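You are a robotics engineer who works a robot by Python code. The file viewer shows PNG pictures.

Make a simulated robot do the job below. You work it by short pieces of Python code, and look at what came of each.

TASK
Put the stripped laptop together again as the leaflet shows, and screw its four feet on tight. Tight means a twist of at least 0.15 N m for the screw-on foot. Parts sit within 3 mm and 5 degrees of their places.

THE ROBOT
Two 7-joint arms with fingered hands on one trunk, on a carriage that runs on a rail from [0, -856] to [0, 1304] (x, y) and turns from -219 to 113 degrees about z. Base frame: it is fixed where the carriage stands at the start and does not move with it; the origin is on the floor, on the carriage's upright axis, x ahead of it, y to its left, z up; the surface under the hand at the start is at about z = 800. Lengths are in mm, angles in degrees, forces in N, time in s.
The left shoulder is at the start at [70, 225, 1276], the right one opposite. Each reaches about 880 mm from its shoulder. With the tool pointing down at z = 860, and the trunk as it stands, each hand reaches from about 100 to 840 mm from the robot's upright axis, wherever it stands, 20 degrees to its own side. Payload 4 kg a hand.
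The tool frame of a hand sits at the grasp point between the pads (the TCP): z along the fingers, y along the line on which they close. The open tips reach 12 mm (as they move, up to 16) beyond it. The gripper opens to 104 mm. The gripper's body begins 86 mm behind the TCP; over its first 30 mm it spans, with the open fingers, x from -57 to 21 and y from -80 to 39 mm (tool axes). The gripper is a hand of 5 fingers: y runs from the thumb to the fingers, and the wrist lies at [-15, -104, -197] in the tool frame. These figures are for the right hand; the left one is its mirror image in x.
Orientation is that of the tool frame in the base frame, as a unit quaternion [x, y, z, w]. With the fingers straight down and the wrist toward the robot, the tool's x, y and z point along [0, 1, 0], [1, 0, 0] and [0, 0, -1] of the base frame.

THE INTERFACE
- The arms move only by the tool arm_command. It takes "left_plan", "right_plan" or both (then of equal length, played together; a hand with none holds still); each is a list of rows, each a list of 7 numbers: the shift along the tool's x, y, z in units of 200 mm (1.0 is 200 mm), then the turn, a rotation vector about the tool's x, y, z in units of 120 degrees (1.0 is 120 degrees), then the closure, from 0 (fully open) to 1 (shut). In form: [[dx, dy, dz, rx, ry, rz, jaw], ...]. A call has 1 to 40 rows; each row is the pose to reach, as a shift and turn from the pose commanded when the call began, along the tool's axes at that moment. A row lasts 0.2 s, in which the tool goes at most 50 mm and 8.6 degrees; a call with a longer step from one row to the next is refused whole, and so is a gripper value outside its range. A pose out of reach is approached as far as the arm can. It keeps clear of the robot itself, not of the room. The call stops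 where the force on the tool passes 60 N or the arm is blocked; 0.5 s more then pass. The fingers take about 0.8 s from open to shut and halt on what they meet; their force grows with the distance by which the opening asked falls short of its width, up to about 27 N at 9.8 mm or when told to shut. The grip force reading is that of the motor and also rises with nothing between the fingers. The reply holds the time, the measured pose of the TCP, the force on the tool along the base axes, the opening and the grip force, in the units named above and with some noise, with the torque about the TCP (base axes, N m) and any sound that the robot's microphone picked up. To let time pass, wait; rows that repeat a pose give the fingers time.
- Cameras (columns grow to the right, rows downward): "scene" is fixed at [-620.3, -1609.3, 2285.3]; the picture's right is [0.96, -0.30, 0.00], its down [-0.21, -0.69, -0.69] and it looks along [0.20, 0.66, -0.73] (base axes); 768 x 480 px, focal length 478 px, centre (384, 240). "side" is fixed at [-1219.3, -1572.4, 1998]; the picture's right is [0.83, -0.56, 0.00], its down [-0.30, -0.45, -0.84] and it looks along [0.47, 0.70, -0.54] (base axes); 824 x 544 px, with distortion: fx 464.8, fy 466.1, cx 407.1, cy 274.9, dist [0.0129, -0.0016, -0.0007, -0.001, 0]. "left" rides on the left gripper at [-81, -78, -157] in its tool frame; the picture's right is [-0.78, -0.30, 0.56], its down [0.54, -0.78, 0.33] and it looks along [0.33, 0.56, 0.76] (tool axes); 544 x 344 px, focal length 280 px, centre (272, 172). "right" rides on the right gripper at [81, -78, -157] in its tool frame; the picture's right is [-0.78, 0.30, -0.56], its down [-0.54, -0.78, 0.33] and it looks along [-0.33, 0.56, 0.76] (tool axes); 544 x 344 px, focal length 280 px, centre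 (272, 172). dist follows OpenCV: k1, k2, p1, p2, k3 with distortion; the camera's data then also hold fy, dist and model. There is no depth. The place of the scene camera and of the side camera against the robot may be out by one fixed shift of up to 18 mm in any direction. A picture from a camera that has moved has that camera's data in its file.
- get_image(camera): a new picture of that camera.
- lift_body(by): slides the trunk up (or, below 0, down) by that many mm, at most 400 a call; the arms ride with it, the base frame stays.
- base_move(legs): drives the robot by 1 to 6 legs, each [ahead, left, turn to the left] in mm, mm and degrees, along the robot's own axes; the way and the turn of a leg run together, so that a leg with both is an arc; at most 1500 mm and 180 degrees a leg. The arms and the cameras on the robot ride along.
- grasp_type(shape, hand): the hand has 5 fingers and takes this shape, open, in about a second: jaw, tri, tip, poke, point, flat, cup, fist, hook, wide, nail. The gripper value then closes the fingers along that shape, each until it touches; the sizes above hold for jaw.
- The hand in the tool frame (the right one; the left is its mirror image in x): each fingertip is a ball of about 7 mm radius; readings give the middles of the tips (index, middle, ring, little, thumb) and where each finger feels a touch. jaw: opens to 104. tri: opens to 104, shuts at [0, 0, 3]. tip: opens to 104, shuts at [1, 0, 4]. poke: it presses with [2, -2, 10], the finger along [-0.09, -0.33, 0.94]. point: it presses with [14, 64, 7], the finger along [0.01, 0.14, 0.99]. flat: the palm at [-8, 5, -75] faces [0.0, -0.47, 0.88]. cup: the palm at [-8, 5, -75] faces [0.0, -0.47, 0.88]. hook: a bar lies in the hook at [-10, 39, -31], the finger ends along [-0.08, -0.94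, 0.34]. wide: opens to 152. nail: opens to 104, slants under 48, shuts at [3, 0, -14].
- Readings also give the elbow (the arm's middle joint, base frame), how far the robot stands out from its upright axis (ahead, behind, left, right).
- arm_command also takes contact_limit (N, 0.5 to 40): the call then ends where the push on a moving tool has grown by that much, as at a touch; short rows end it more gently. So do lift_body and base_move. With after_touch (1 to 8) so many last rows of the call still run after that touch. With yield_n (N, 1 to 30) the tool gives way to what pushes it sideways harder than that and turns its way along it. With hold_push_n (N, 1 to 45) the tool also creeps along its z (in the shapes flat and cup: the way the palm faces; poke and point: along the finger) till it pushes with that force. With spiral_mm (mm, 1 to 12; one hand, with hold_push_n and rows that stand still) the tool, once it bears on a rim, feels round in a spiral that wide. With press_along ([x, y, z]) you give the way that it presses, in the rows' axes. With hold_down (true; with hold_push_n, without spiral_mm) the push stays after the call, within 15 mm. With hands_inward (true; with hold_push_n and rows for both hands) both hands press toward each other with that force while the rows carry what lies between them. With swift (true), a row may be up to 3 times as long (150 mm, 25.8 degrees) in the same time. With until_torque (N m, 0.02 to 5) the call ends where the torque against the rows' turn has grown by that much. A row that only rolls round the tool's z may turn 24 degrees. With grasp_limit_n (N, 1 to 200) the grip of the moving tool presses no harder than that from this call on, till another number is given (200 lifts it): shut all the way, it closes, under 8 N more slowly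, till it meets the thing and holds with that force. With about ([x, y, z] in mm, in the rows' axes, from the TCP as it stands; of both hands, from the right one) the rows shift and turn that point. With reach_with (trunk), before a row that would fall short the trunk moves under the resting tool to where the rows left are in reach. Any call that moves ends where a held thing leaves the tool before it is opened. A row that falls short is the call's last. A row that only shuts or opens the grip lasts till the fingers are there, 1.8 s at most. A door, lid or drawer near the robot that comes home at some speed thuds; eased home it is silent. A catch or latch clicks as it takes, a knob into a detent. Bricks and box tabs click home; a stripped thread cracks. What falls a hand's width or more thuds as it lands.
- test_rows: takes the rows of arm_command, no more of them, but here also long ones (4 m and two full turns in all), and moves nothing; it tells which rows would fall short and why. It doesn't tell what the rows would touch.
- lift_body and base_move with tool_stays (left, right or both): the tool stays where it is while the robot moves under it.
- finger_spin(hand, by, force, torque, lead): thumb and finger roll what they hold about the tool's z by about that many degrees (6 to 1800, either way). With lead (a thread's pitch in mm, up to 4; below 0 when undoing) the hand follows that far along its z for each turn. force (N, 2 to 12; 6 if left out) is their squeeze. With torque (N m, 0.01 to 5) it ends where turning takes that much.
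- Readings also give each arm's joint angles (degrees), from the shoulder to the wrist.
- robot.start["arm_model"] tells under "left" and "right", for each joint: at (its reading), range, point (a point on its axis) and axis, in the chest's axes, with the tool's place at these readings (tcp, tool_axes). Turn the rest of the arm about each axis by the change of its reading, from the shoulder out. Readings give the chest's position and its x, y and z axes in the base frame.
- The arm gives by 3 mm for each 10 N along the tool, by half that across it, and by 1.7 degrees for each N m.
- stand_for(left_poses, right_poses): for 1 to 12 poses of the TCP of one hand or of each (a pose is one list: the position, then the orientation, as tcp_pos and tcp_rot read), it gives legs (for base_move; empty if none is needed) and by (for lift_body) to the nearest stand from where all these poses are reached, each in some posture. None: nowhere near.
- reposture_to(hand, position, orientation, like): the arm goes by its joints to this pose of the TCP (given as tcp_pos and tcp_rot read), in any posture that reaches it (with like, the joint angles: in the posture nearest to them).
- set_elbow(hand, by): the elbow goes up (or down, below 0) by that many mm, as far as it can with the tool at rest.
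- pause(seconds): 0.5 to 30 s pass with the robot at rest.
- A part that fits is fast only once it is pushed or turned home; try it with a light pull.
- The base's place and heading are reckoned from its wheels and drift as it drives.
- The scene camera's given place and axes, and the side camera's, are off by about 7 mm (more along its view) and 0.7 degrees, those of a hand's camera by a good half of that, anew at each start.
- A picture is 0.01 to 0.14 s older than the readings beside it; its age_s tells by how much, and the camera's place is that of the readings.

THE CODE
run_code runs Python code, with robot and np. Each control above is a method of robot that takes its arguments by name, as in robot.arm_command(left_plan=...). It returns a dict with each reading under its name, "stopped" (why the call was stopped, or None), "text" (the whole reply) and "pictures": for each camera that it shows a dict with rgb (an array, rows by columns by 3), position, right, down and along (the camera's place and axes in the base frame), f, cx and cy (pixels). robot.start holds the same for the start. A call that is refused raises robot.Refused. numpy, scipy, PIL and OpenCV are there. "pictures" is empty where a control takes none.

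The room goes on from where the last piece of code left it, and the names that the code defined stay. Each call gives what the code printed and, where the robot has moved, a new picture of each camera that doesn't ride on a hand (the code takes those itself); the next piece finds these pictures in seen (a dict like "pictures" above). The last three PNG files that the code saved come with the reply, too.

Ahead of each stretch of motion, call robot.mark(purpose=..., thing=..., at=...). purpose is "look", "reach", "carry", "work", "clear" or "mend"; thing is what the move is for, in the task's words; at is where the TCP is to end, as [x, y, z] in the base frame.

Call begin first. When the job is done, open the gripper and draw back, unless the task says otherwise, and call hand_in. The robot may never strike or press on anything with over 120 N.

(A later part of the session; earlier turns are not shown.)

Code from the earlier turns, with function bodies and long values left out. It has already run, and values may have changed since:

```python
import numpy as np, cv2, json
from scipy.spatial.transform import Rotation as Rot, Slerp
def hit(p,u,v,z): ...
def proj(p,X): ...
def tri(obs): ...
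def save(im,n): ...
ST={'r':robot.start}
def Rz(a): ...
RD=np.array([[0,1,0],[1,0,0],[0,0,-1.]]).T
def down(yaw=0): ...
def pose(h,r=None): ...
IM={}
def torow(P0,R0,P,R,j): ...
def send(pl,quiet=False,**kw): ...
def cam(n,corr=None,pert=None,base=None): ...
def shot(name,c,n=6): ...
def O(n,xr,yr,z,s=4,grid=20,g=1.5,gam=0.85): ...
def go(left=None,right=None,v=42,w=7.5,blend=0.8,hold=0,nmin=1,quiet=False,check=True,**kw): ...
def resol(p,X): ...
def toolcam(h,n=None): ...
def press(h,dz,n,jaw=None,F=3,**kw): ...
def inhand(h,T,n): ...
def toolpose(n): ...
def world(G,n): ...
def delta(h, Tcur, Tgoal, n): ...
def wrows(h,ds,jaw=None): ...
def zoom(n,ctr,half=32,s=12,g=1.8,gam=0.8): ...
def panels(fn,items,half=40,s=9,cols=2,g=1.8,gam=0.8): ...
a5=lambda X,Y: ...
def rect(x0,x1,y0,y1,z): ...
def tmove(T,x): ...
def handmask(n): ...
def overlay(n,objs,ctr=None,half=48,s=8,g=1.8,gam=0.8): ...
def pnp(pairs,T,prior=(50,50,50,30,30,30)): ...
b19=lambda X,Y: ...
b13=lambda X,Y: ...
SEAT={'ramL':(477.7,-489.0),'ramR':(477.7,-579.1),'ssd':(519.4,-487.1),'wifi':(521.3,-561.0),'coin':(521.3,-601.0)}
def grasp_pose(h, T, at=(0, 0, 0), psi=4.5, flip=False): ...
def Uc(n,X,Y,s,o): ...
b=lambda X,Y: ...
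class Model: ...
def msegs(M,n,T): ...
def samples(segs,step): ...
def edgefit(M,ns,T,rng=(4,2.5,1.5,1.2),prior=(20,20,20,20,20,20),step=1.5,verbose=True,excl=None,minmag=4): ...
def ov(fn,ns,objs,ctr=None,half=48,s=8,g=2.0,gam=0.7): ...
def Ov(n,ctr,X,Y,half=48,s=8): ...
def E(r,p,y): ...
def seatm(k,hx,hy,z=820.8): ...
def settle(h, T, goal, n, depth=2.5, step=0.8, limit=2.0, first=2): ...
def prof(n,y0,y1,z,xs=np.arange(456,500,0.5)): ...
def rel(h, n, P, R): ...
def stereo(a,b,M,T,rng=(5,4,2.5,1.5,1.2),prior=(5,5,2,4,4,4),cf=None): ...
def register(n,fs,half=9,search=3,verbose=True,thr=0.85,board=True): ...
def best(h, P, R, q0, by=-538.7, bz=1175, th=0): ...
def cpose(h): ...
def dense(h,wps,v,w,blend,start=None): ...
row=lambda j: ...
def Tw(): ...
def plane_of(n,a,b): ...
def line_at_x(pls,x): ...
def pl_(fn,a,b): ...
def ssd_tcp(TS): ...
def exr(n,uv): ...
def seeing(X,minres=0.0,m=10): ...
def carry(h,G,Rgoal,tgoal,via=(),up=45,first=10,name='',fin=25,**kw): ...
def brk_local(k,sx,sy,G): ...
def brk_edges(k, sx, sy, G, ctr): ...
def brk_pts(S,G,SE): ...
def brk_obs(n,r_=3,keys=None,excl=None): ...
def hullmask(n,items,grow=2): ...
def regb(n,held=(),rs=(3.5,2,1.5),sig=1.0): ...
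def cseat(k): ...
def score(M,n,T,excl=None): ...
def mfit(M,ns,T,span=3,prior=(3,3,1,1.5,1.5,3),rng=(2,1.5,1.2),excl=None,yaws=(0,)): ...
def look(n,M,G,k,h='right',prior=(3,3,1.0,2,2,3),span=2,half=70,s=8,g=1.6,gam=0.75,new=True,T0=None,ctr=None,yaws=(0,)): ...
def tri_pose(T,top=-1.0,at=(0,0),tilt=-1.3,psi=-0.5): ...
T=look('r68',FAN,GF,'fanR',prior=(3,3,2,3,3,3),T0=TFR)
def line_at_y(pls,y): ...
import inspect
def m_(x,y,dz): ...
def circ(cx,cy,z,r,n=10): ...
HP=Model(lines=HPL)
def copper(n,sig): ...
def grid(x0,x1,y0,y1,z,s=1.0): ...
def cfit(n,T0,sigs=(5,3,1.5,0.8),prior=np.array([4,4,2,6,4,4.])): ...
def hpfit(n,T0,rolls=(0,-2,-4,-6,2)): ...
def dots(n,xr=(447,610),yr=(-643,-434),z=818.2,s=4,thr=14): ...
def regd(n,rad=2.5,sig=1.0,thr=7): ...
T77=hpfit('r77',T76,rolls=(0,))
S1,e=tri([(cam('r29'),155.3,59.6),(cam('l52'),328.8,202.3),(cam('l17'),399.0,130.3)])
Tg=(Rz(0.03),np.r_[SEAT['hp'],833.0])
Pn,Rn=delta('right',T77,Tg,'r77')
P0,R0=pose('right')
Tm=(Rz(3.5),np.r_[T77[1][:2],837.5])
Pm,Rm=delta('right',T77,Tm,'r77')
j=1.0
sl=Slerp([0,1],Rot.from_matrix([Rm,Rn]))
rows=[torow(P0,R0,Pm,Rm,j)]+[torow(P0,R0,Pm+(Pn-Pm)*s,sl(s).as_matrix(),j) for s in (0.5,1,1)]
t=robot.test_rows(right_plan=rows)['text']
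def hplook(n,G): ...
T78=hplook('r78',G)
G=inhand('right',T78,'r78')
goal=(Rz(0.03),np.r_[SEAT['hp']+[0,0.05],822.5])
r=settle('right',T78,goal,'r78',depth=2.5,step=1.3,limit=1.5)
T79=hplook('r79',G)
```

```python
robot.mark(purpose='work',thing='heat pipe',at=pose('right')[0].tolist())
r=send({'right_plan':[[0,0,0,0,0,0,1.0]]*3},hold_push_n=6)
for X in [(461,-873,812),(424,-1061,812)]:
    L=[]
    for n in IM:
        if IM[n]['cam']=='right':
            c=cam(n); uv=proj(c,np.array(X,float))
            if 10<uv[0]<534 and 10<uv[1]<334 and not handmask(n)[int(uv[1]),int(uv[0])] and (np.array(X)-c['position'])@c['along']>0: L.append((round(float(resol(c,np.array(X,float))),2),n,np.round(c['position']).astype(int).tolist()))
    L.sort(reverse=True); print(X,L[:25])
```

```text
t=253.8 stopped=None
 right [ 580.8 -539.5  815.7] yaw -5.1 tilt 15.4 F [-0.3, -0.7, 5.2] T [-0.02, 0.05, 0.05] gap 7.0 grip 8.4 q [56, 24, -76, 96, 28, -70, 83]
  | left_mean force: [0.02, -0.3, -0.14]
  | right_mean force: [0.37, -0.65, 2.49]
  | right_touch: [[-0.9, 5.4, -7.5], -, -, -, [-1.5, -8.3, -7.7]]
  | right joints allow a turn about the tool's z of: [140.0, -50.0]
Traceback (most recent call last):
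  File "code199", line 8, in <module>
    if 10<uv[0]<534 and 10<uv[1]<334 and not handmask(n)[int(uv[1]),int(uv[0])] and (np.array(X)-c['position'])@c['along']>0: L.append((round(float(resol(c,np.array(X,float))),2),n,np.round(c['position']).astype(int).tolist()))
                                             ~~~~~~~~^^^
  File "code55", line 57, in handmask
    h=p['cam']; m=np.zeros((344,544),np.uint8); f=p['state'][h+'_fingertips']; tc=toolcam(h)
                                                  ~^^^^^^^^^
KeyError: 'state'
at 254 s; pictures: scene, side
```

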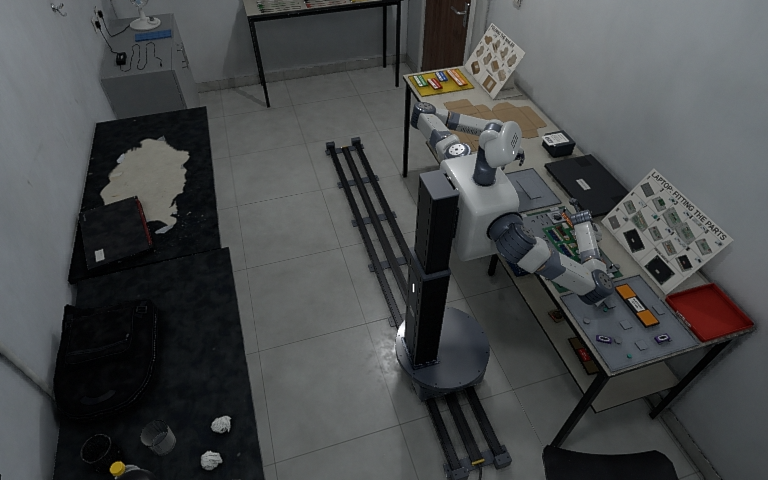

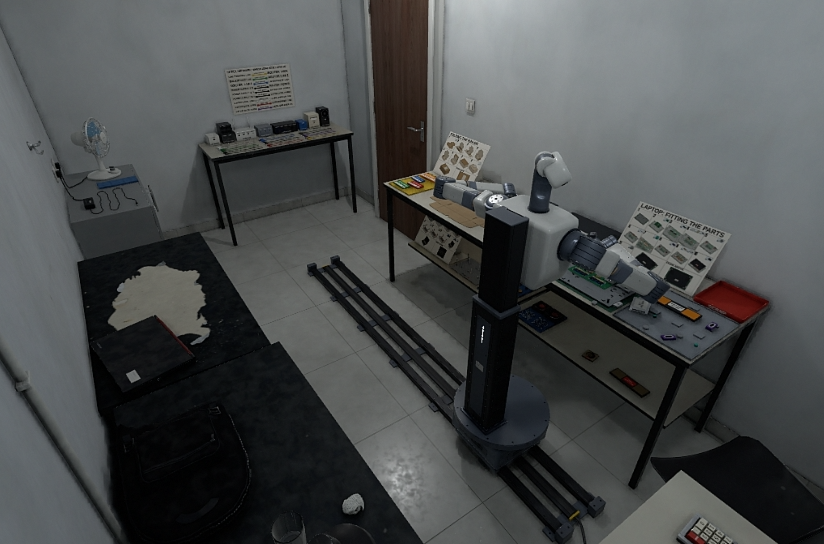

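```python
def views(X,k=25):
    X=np.array(X,float); L=[]
    for n in IM:
        if IM[n]['cam'] in('right','left') and 'state' in IM[n]:
            c=cam(n); uv=proj(c,X)
            if 10<uv[0]<534 and 10<uv[1]<334 and not handmask(n)[int(uv[1]),int(uv[0])] and (X-c['position'])@c['along']>0: L.append((round(float(resol(c,X)),2),n,np.round(c['position']).astype(int).tolist()))
    L.sort(reverse=True); out=[]
    for l in L:
        if all(np.linalg.norm(np.array(l[2])-o[2])>12 for o in out): out.append(l)
    return out[:k]
A=views((461,-873,812)); B=views((424,-1061,812)); print(A); print(B)
panels('a',[(a[1],(461,-873,812)) for a in A[:4]]+[(b[1],(424,-1061,812)) for b in B[:4]],half=20,s=9,cols=4,g=1.6)
```

```text
[(1.89, 'r47', [417, -871, 972]), (1.74, 'r42', [420, -871, 991]), (1.63, 'r61', [419, -925, 1020]), (1.57, 'r45', [419, -859, 1011]), (1.09, 'r3', [430, -880, 1126]), (0.63, 'r2', [240, -893, 1143]), (0.56, 'r1', [240, -894, 1240]), (0.17, 'l41', [584, -286, 966]), (0.12, 'l26a', [375, 51, 1123]), (0.05, 'l26', [396, 111, 942]), (0.04, 'l27', [396, 105, 925])]
[(0.54, 'r2', [240, -893, 1143]), (0.51, 'r1', [240, -894, 1240]), (0.11, 'l41', [584, -286, 966]), (0.1, 'l26a', [375, 51, 1123]), (0.03, 'l27', [396, 105, 925]), (0.03, 'l26', [396, 111, 942])]
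at 254 s; pictures: a.png
```

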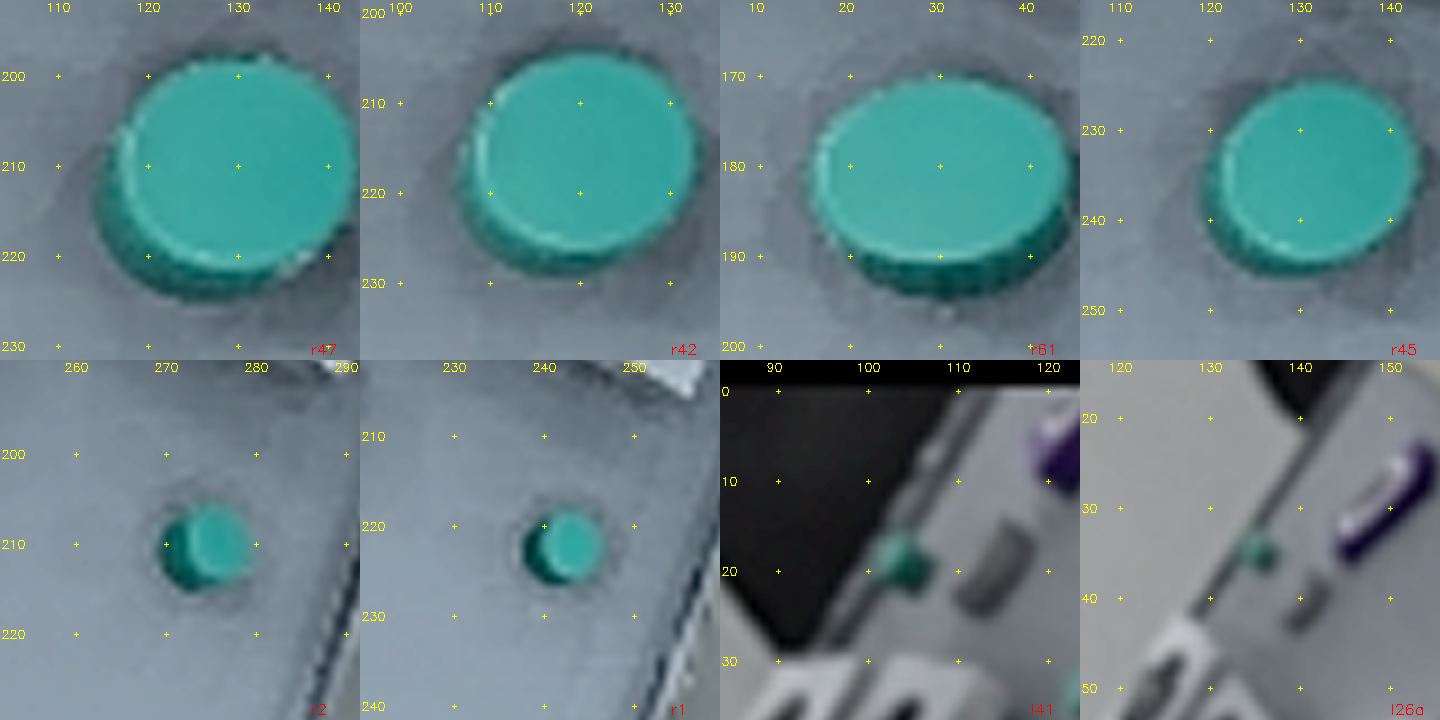

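```python
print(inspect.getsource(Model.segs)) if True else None
X1,e=tri([(cam('r47'),130.0,209.7),(cam('r42'),120.4,215.2),(cam('r61'),29.9,180.3),(cam('r45'),131.9,234.5)]); print(X1,e)
X2,e=tri([(cam('r2'),275.8,209.9),(cam('r1'),243.1,222.1)]); print(X2,e, hit(cam('r2'),275.8,209.9,X1[2]),hit(cam('r1'),243.1,222.1,X1[2]))
for r_,h_ in [(6,7),(6.25,8),(6.5,8)]:
    CAP=Model(cyls=[(r_,-h_,0,'s')])
    T=edgefit(CAP,['r47','r42','r61','r45'],(np.eye(3),X1),rng=(2,1.5,1.2),prior=(3,3,3,.1,.1,.1)); print(r_,h_,[score(CAP,n,T) for n in ['r47','r42','r61','r45']])
ov('a',['r47','r42','r61','r45'],[(CAP,T)],half=20,s=9)
```

```text
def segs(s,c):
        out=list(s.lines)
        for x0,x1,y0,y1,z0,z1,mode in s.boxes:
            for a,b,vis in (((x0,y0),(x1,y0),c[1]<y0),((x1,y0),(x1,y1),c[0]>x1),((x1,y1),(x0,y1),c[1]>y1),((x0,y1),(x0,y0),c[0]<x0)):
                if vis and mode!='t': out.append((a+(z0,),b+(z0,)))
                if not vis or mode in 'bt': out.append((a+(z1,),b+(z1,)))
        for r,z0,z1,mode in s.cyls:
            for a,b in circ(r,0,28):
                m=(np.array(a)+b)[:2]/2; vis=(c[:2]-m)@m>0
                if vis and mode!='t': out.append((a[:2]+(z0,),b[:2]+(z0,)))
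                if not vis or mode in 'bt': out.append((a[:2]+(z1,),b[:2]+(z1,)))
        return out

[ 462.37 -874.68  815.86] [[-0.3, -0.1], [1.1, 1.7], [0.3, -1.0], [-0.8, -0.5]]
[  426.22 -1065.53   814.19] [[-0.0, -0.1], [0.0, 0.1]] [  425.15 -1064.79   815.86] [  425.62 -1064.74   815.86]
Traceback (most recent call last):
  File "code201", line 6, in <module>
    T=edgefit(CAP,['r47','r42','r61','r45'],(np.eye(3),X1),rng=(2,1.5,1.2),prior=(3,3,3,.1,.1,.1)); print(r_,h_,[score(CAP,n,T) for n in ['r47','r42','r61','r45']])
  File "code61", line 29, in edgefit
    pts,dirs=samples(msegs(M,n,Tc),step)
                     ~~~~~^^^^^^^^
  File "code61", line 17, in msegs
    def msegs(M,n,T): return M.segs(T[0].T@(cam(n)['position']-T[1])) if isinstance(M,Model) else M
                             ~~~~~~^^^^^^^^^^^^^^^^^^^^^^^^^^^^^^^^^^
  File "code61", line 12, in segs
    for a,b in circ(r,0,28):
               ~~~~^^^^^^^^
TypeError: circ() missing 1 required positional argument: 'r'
at 254 s; pictures: none, as the robot has not moved
```

```python
circ4=circ
def circ(r,z=0,n=24): return [((r*np.cos(a),r*np.sin(a),z),(r*np.cos(a+2*np.pi/n),r*np.sin(a+2*np.pi/n),z)) for a in np.arange(n)*2*np.pi/n]
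NS=['r47','r42','r61','r45']
for r_,h_ in [(6,6),(6,8),(6.5,6),(6.5,8),(7,6),(7,7),(7,8)]:
    CAP=Model(cyls=[(r_,-h_,0,'s')])
    Ts=[edgefit(CAP,[n],(np.eye(3),X1),rng=(2,1.5,1.2),prior=(3,3,.1,.1,.1,.1),verbose=False) for n in NS]; print(r_,h_,np.round([score(CAP,n,T) for n,T in zip(NS,Ts)],2),np.round([T[1][:2] for T in Ts],1).tolist())
```

```text
6 6 [4.97 5.84 5.41 6.11] [[462.7, -874.8], [463.2, -873.8], [462.1, -874.8], [462.8, -875.6]]
6 8 [4.85 5.4  5.   5.51] [[462.5, -874.9], [463.0, -873.7], [462.0, -874.9], [462.5, -875.5]]
6.5 6 [5.85 5.77 5.95 5.95] [[462.0, -874.9], [462.6, -873.9], [461.5, -875.4], [462.1, -875.3]]
6.5 8 [5.53 5.56 5.94 5.61] [[462.4, -875.0], [462.8, -873.9], [461.7, -875.2], [462.1, -875.4]]
7 6 [4.19 4.27 4.51 4.53] [[461.7, -874.2], [462.8, -874.5], [461.0, -875.1], [462.6, -874.6]]
7 7 [3.94 4.13 4.3  4.38] [[461.7, -874.2], [463.0, -874.6], [460.9, -874.8], [462.7, -874.6]]
7 8 [3.93 4.18 4.18 4.21] [[461.7, -874.2], [463.3, -874.6], [461.0, -874.7], [462.6, -874.6]]
at 254 s; pictures: none, as the robot has not moved
```

```python
CAP=Model(cyls=[(6.35,-6.8,0,'s')])
P0,R0=cpose('right'); Pm,_=pose('right')
robot.mark(purpose='clear',thing='heat pipe',at=(Pm+[0,0,20]).tolist())
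r=go(right=[(Pm+[0,0,0.3],R0,0.88,3),(Pm+[0,0,1.5],R0,0.80,3),(Pm+[0,0,20],R0,0.78,14)],quiet=True)
shot('r80','right',4)
Rt=down(0); Pt=np.array([462.4,-874.8,815.9+9])-Rt@np.array([2.4,-1.3,-6.8])
robot.mark(purpose='reach',thing='teal cap',at=Pt.tolist())
r=go(right=[(np.array([560,-580,868.]),Slerp([0,1],Rot.from_matrix([R0,Rt]))(0.2).as_matrix(),0.78),(Pt+[0,30,45],Rt,0.78),(Pt+[0,0,18],Rt,0.78),(Pt,Rt,0.78,13)],hold=1)
shot('r81','right',5); print(toolpose('r81')[0])
regd('r80'); T80=hpfit('r80',T79,rolls=(0,))
TC=mfit(CAP,['r81'],(np.eye(3),X1),span=3,prior=(3,3,1,.1,.1,.1))
save(np.hstack([overlay('r80',[(msegs(HP,'r80',T80),T80)],(160,170),160,3,1.3,0.8),overlay('r81',[(msegs(CAP,'r81',TC),TC)],TC[1],48,10,1.5,0.8)]),'a.png')
```

```text
t=258.3 stopped=None
 right [ 462.9 -877.8  817.7] yaw -0.2 tilt 0.4 F [-0.4, -0.4, 0.1] T [0.02, 0.03, 0.0] gap 22.9 grip 0.3 q [45, 79, -73, 122, 34, -49, 63]
  | right joints allow a turn about the tool's z of: [120.0, -30.0]
[ 462.71 -877.09  819.51]
regd r80 22 of 27 med 0.25 shift [-0.38 -0.54 -0.63] x span 497.0 600.0 y -584.0 -465.0
[0.161] [ 562.01 -538.19  821.05] [ 0.46 -0.12 -0.08]
mfit [np.float32(4.53), np.float32(4.53), np.float32(4.52), np.float32(4.4)] t [ 461.41 -874.32  816.11] rpy [-0. -0. -0.]
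at 258 s; pictures: scene, side, a.png
```

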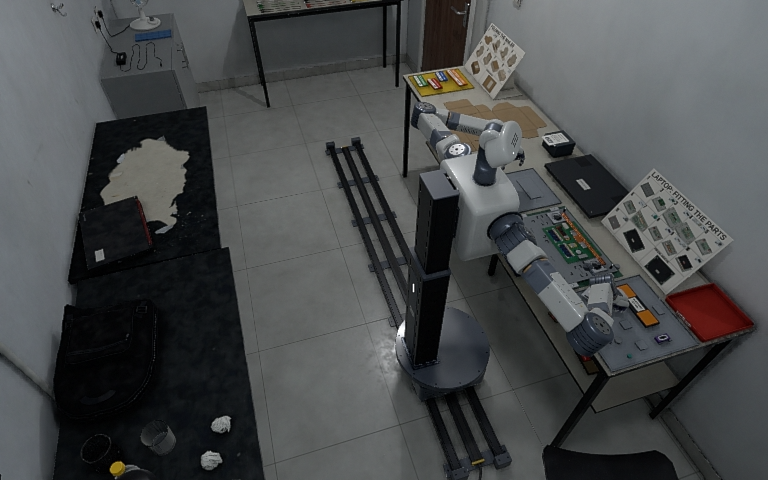

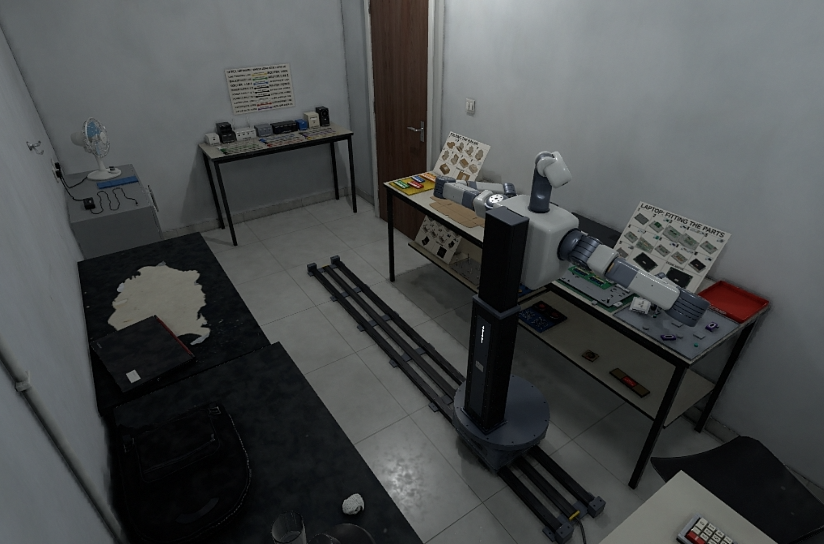

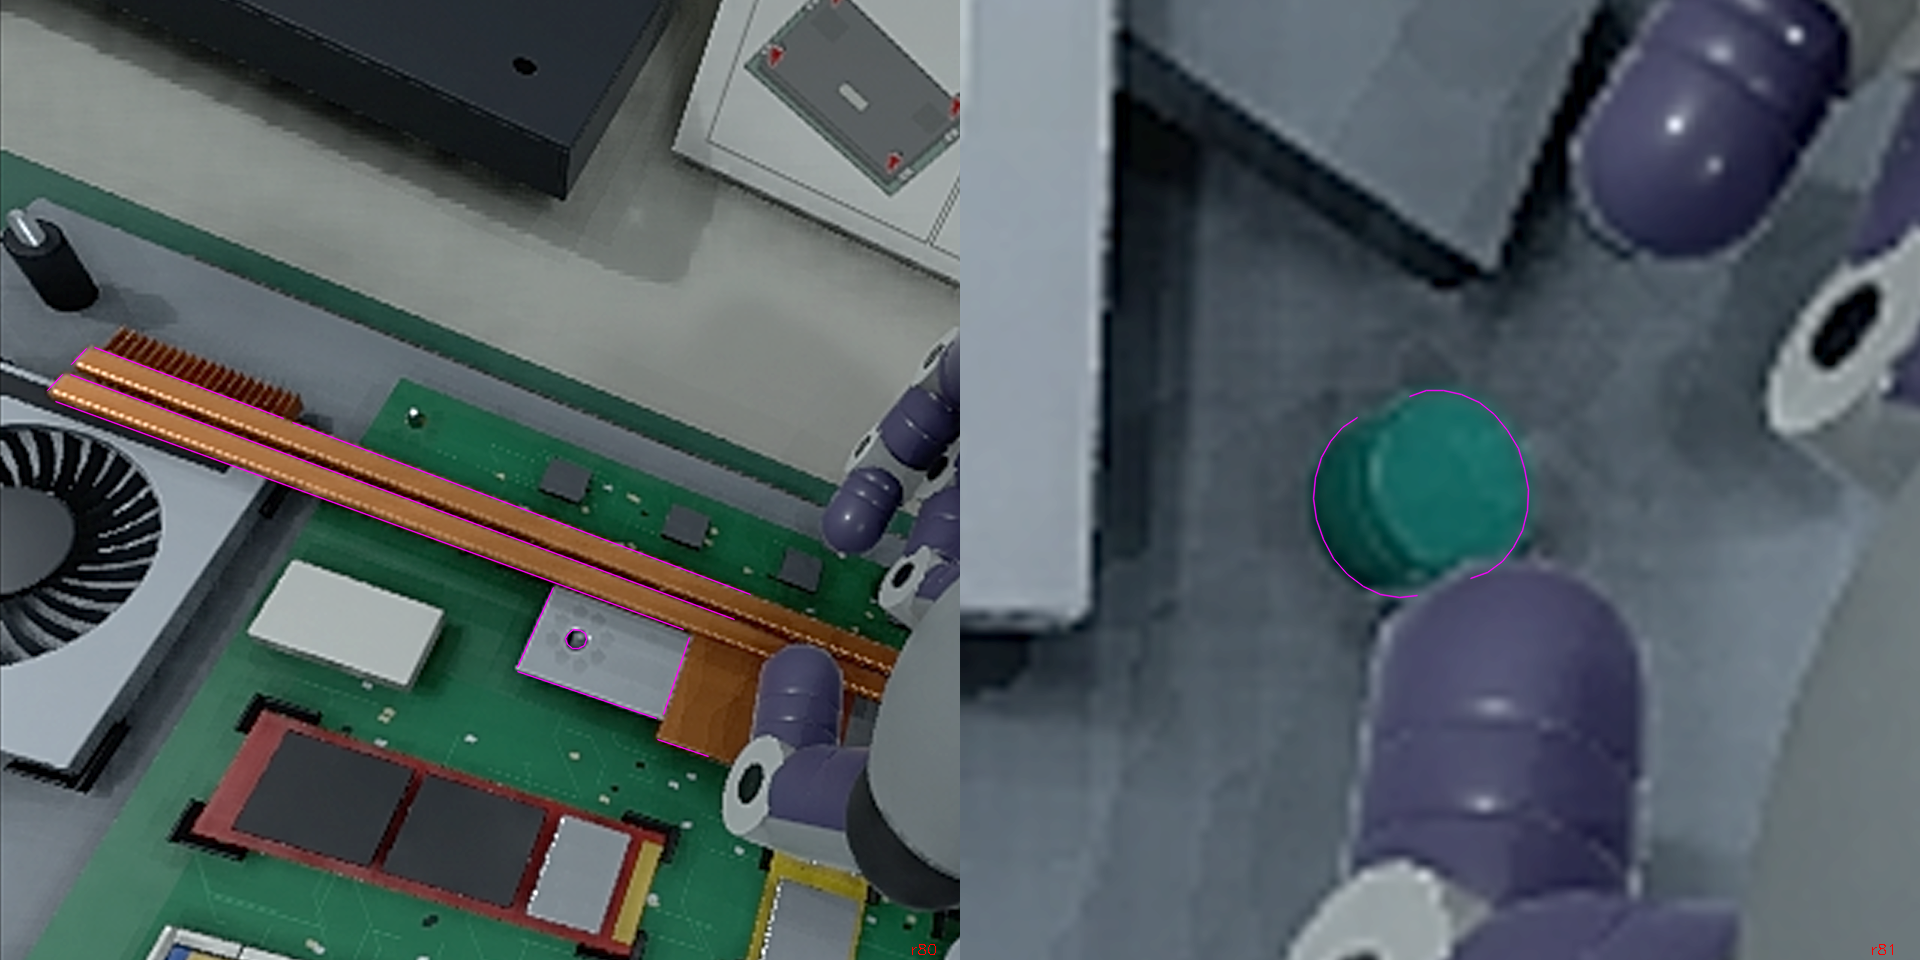

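```python
save(np.hstack([O('r81',(425,520),(-920,-830),813.7,s=7,grid=10),O('r61',(425,520),(-920,-830),813.7,s=7,grid=10)]),'a.png')
print(ST['r']['right_fingertips'])
```

```text
[[1.5, 18.8, -13.0], [-8.3, -4.1, -47.2], [-25.0, -7.6, -54.6], [-35.6, -7.6, -62.2], [1.9, -19.1, -15.0]]
at 258 s; pictures: a.png
```

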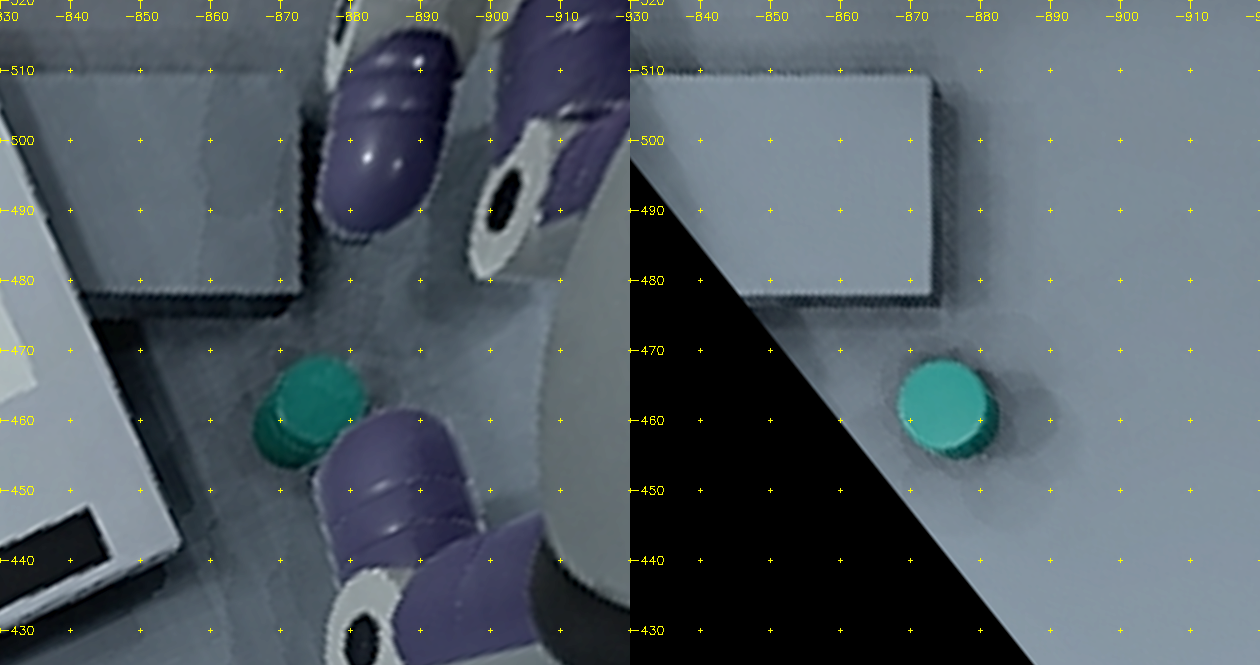

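```python
Rt=down(-22); Pt=np.array([461.7,-874.5,808.5])-Rt@np.array([2.3,-1.2,-6.8])
Pg,Rg=rel('right','r81',Pt,Rt); print(Pg)
robot.mark(purpose='reach',thing='teal cap',at=Pg.tolist())
r=go(right=[(Pg+[0,0,9],Rg,0.78,8),(Pg+[0,0,5.5],Rg,0.78,4)],quiet=True)
r=send(wrows('right',[np.r_[(Pg-pose('right')[0])[:2],-z] for z in (1.5,3,4.5,6,7,8,9)]),contact_limit=2.0); print(r.get('right_touch'))
shot('r82','right',4); print(toolpose('r82')[0])
T=mfit(CAP,['r82'],TC,span=2,prior=(3,3,1,.1,.1,.1)); print(inhand('right',T,'r82')[1],r['right_fingertips'])
ov('a',['r82'],[(CAP,T)],half=48,s=10)
```

```text
[ 462.14 -877.79  799.89]
t=261.5 stopped=None
 right [ 461.  -879.2  797.8] yaw -21.8 tilt 0.5 F [0.3, -1.1, 0.0] T [0.03, 0.01, -0.02] gap 22.9 grip 0.0 q [44, 72, -75, 123, 23, -67, 88]
  | right joints allow a turn about the tool's z of: [100.0, -50.0]
None
[ 460.26 -877.39  799.27]
mfit [np.float32(4.36), np.float32(4.36), np.float32(4.35), np.float32(4.32)] t [ 462.05 -873.14  816.33] rpy [-0. -0. -0.]
[  4.5    0.21 -17.09] [[1.5, 18.8, -13.0], [-8.3, -4.1, -47.2], [-25.0, -7.6, -54.6], [-35.6, -7.6, -62.2], [1.9, -19.1, -15.0]]
at 261 s; pictures: scene, side, a.png
```

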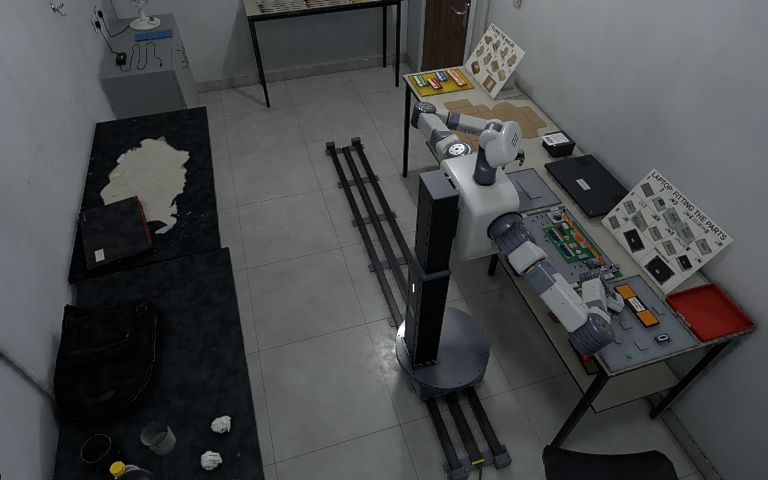

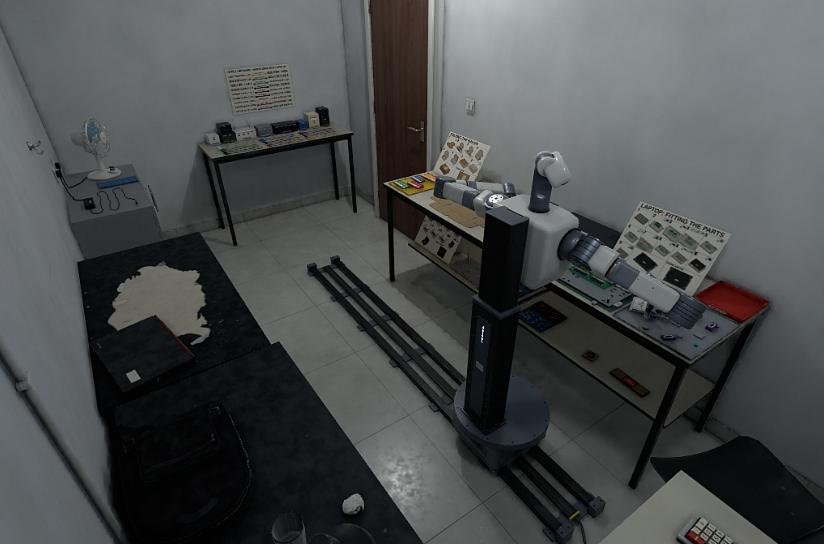

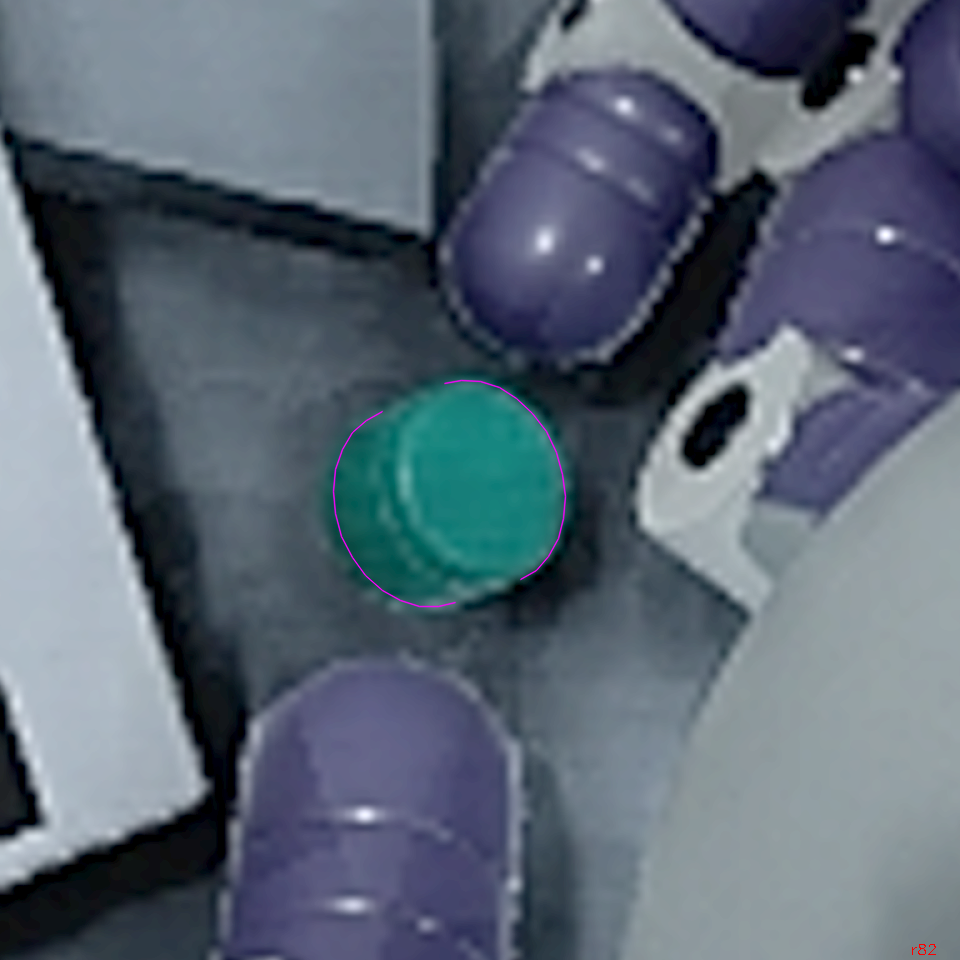

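```python
r=send({'right_plan':[[0.7/200,2.2/200,0,0,0,0,0.78]]*2},hold_push_n=2.5); print(r.get('right_touch'))
r=press('right',0,2,jaw=1.0,F=2.5,grasp_limit_n=6); print(r.get('right_touch'),r['right_fingertips'])
shot('r83','right',4); print(toolpose('r83')[0])
save(zoom('r83',(272,205),half=40,s=10),'a.png')
```

```text
t=262.1 stopped=None
 right [ 463.1 -878.1  797.2] yaw -21.7 tilt 0.5 F [0.3, 0.5, 0.5] T [0.01, -0.02, 0.03] gap 22.9 grip 0.1 q [44, 72, -75, 122, 23, -67, 88]
  | right_touch: [[5.9, 14.7, -7.6], -, -, -, [1.8, -19.8, -6.7]]
  | right joints allow a turn about the tool's z of: [100.0, -50.0]
[[5.9, 14.7, -7.6], None, None, None, [1.8, -19.8, -6.7]]
t=263.0 stopped=None
 right [ 464.7 -878.4  796.4] yaw -21.8 tilt 0.6 F [0.9, -0.6, 2.4] T [0.02, -0.03, -0.02] gap 10.7 grip 5.8 q [44, 72, -75, 122, 23, -67, 88]
  | left_mean force: [-0.22, -0.25, 0.04]
  | right_mean force: [0.3, -0.11, 3.08]
  | right_touch: [[5.1, 11.0, -10.0], -, -, -, [2.3, -9.1, -11.8]]
  | right joints allow a turn about the tool's z of: [100.0, -50.0]
[[5.1, 11.0, -10.0], None, None, None, [2.3, -9.1, -11.8]] [[3.2, 11.2, -14.3], [-8.3, -4.1, -47.2], [-25.0, -7.6, -54.6], [-35.6, -7.6, -62.2], [1.9, -15.3, -15.9]]
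[ 464.56 -878.43  798.3 ]
at 263 s; pictures: scene, side, a.png
```

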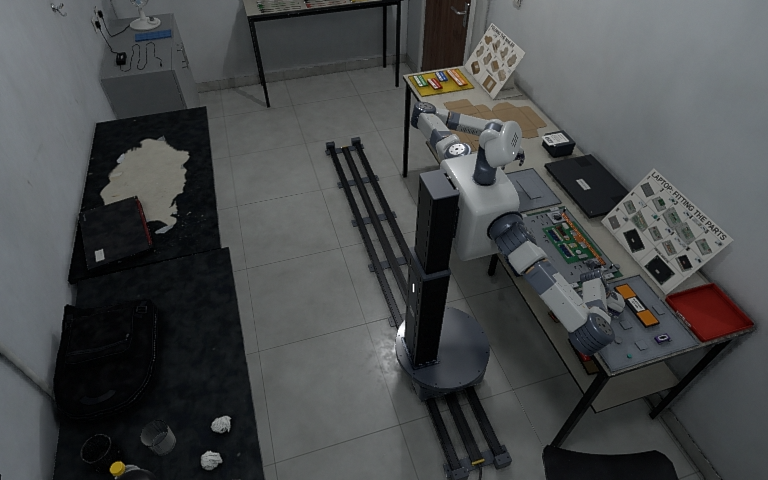

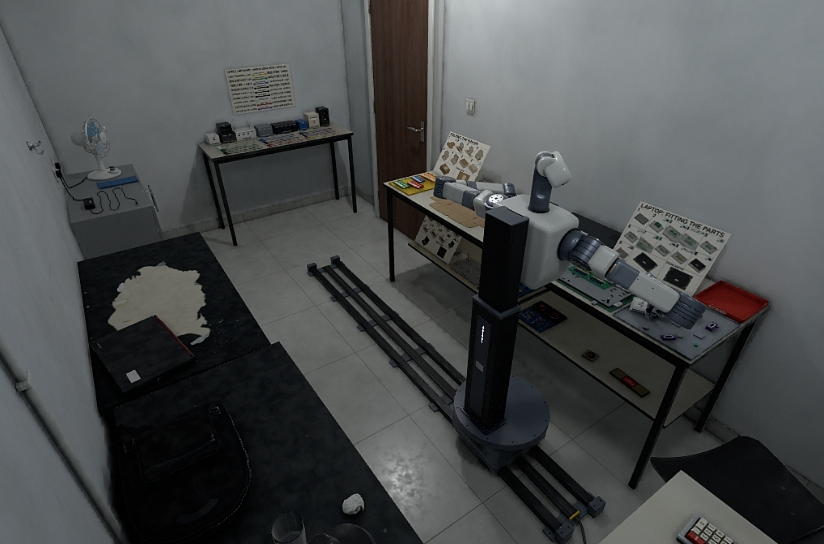

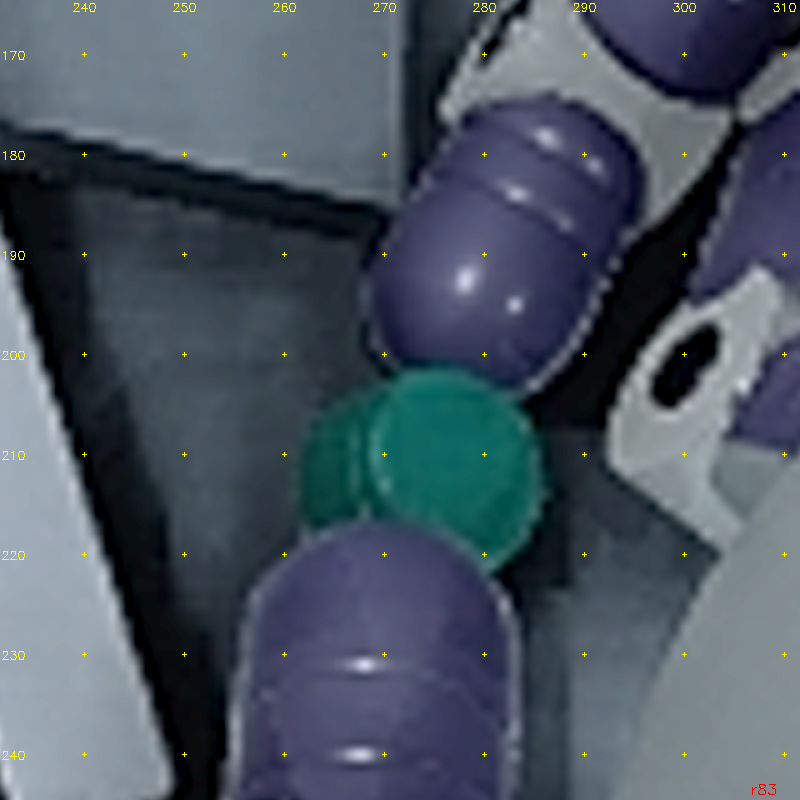

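```python
robot.mark(purpose='carry',thing='teal cap',at=[561.5,-495.7,830])
r=send(wrows('right',[(0,0,z) for z in (4,11,11)])); print(r.get('right_touch'),r['right_fingertips'])
shot('r84','right',5); print(toolpose('r84')[0])
save(np.hstack([zoom('r83',(272,205),half=30,s=10),zoom('r84',(272,205),half=30,s=10)]),'a.png')
```

```text
t=263.8 stopped=None
 right [ 464.2 -877.7  805.6] yaw -21.7 tilt 0.5 F [-0.5, 0.3, -0.5] T [0.02, -0.02, -0.01] gap 8.4 grip 2.8 q [44, 73, -74, 123, 24, -68, 88]
  | right_touch: [[3.4, 5.2, -13.4], -, -, -, [2.0, -6.8, -15.1]]
  | right joints allow a turn about the tool's z of: [100.0, -50.0]
[[3.4, 5.2, -13.4], None, None, None, [2.0, -6.8, -15.1]] [[4.0, 10.1, -13.1], [-7.5, -3.6, -53.7], [-25.2, -5.7, -61.1], [-35.9, -6.9, -66.7], [2.0, -13.7, -15.3]]
[ 463.34 -877.8   807.9 ]
at 264 s; pictures: scene, side, a.png
```

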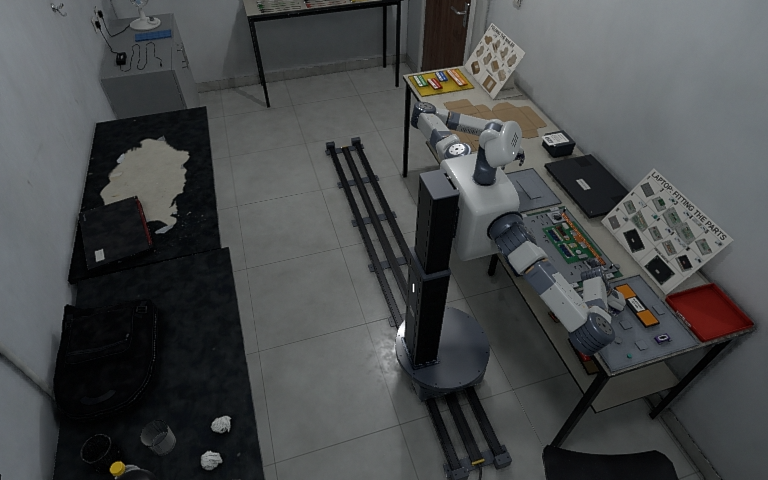

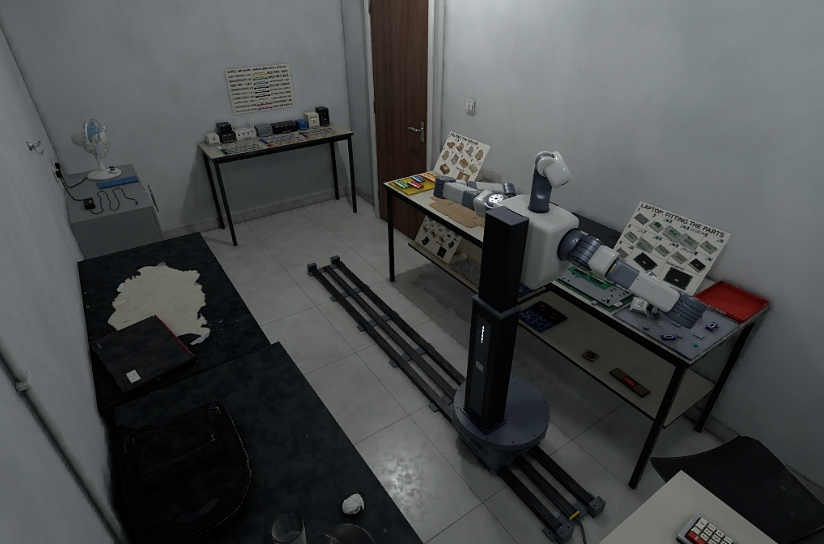

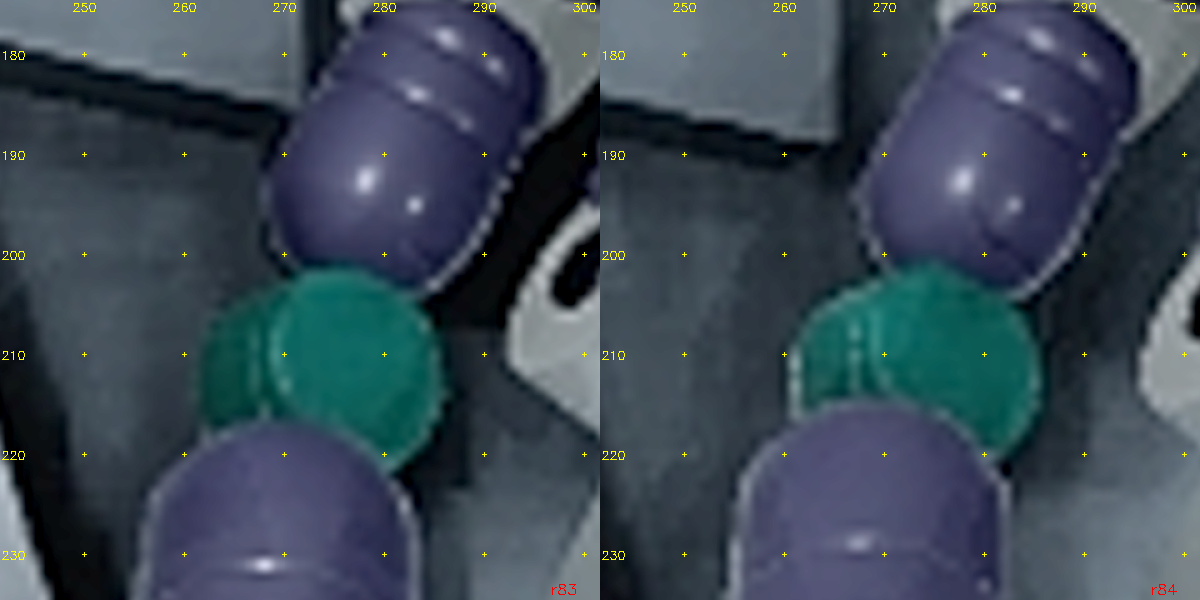

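```python
def teal(n):
    im=IM[n]['rgb'].astype(np.float32); return (im[...,1]-im[...,0])/(im.sum(-1)+25)
def capedge(n,ctr,rad=18,thr=0.16,up=6):
    f=teal(n); x0=int(ctr[0]-rad); y0=int(ctr[1]-rad); w=cv2.resize(f[y0:y0+2*rad,x0:x0+2*rad],None,fx=up,fy=up,interpolation=cv2.INTER_CUBIC)
    cs,_=cv2.findContours((w>thr).astype(np.uint8),cv2.RETR_EXTERNAL,cv2.CHAIN_APPROX_NONE); c_=max(cs,key=cv2.contourArea)[::3,0]
    return (c_+.5)/up-.5+[x0,y0]
def sil(c,T,r,h):
    a=np.arange(48)*2*np.pi/48; P=np.vstack([np.c_[r*np.cos(a),r*np.sin(a),np.full(48,z)] for z in (0,-h)])
    return cv2.convexHull(proj(c,P@T[0].T+T[1]).astype(np.float32))
def silfit(n,T0,pts,r=6.1,h=7.5,prior=(3,3,.3,3,3,.01),free=False):
    c=cam(n)
    def res(x):
        T=tmove(T0,x[:6]); H=sil(c,T,r+x[6],h+x[7]); e=np.array([cv2.pointPolygonTest(H,(float(p[0]),float(p[1])),True) for p in pts])
        return np.r_[np.sign(e)*0.4*np.sqrt(np.log1p((e/0.4)**2))/0.6,x[:6]/np.array(prior),x[6:]/(2 if free else 1e-3)]
    x=np.zeros(8)
    for it in range(12):
        f0=res(x); J=np.stack([(res(x+np.eye(8)[k]*0.05)-res(x-np.eye(8)[k]*0.05))/0.1 for k in range(8)],1); x=x-0.8*np.linalg.lstsq(J,f0,rcond=None)[0]
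    T=tmove(T0,x[:6]); print(n,'t',T[1],'rpy',Rot.from_matrix(T[0]).as_euler('xyz',degrees=True),'r,h %.2f %.2f'%(r+x[6],h+x[7]),'med %.2f'%np.median(np.abs(res(x)[:-8])*.6)); return T
P_,R_=toolpose('r82'); p82=capedge('r82',(266,208))
T=silfit('r82',(np.eye(3),P_+R_@[3,1.7,-14.6]),p82,prior=(3,3,.01,.01,.01,.01),free=True); print(inhand('right',T,'r82')[1])
thumb=lambda p,v0:(np.hypot(p[:,0]-269.3,p[:,1]-(v0+13.3))<14.5)
for n,v0 in (('r83',216.5),('r84',214.3)):
    P_,R_=toolpose(n); p=capedge(n,(274,211)); p=p[~thumb(p,v0)]
    T=silfit(n,(np.eye(3),P_+R_@[2.7,-0.8,-14.6]),p,prior=(3,3,.01,.01,.01,.01),free=True); print(inhand('right',T,n)[1])
```

```text
r82 t [ 463.37 -875.17  813.86] rpy [-0. -0. -0.] r,h 6.63 8.36 med 0.32
[  3.12   2.17 -14.6 ]
r83 t [ 464.48 -876.72  812.88] rpy [-0.  0.  0.] r,h 6.70 8.31 med 0.18
[  1.5   -0.57 -14.59]
r84 t [ 463.44 -875.94  822.48] rpy [-0. -0. -0.] r,h 6.80 7.69 med 0.26
[  1.7   -0.48 -14.59]
at 264 s; pictures: none, as the robot has not moved
```

```python
GC=(RD.T.copy(),np.array([2.0,-0.9,-15.3]))   # cap's top centre in the tool; the cap's axis along the tool
S1=np.array([561.45,-495.7]); S2=np.array([561.5,-581.6])
r=carry('right',GC,Rz(0),np.r_[S1,827.3+5+8],via=[(520,-700,872)],up=40,first=8,name='teal cap',fin=22)
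print(r.get('right_touch'),r['right_fingertips'])
def caplook(n,S,v0=None):
    shot(n,'right',5); regd(n); P_,R_=toolpose(n); p=capedge(n,(274,211),thr=0.17)
    f=np.array(ST['r']['right_fingertips']); q=proj(toolcam('right'),f[4]); p=p[np.hypot(*(p-q).T)>15.3]
    return p
shot('r85','right',5); regd('r85')
save(np.hstack([zoom('r84',(272,205),half=40,s=8),zoom('r85',(272,205),half=40,s=8)]),'a.png'); print(world(GC,'r85')[1],proj(cam('r85'),np.r_[S1,827.3]))
```

```text
t=267.2 stopped=None
 right [ 564.3 -498.5  826.1] yaw -0.5 tilt 0.2 F [0.8, -0.2, 0.1] T [0.0, 0.0, 0.01] gap 8.2 grip 2.8 q [60, 13, -80, 92, 25, -84, 77]
  | right_touch: [[2.0, 4.7, -13.8], -, -, -, [2.1, -6.4, -14.3]]
  | right joints allow a turn about the tool's z of: [100.0, -160.0]
[[2.0, 4.7, -13.8], None, None, None, [2.1, -6.4, -14.3]] [[4.2, 10.5, -13.5], [-7.7, -3.4, -54.0], [-25.2, -5.7, -61.1], [-35.9, -6.9, -66.7], [1.7, -14.5, -14.2]]
regd r85 13 of 22 med 0.30 shift [-0.65  0.51 -1.29] x span 497.0 600.0 y -584.0 -465.0
[ 562.25 -497.79  841.76] [261.98 215.07]
at 267 s; pictures: scene, side, a.png
```

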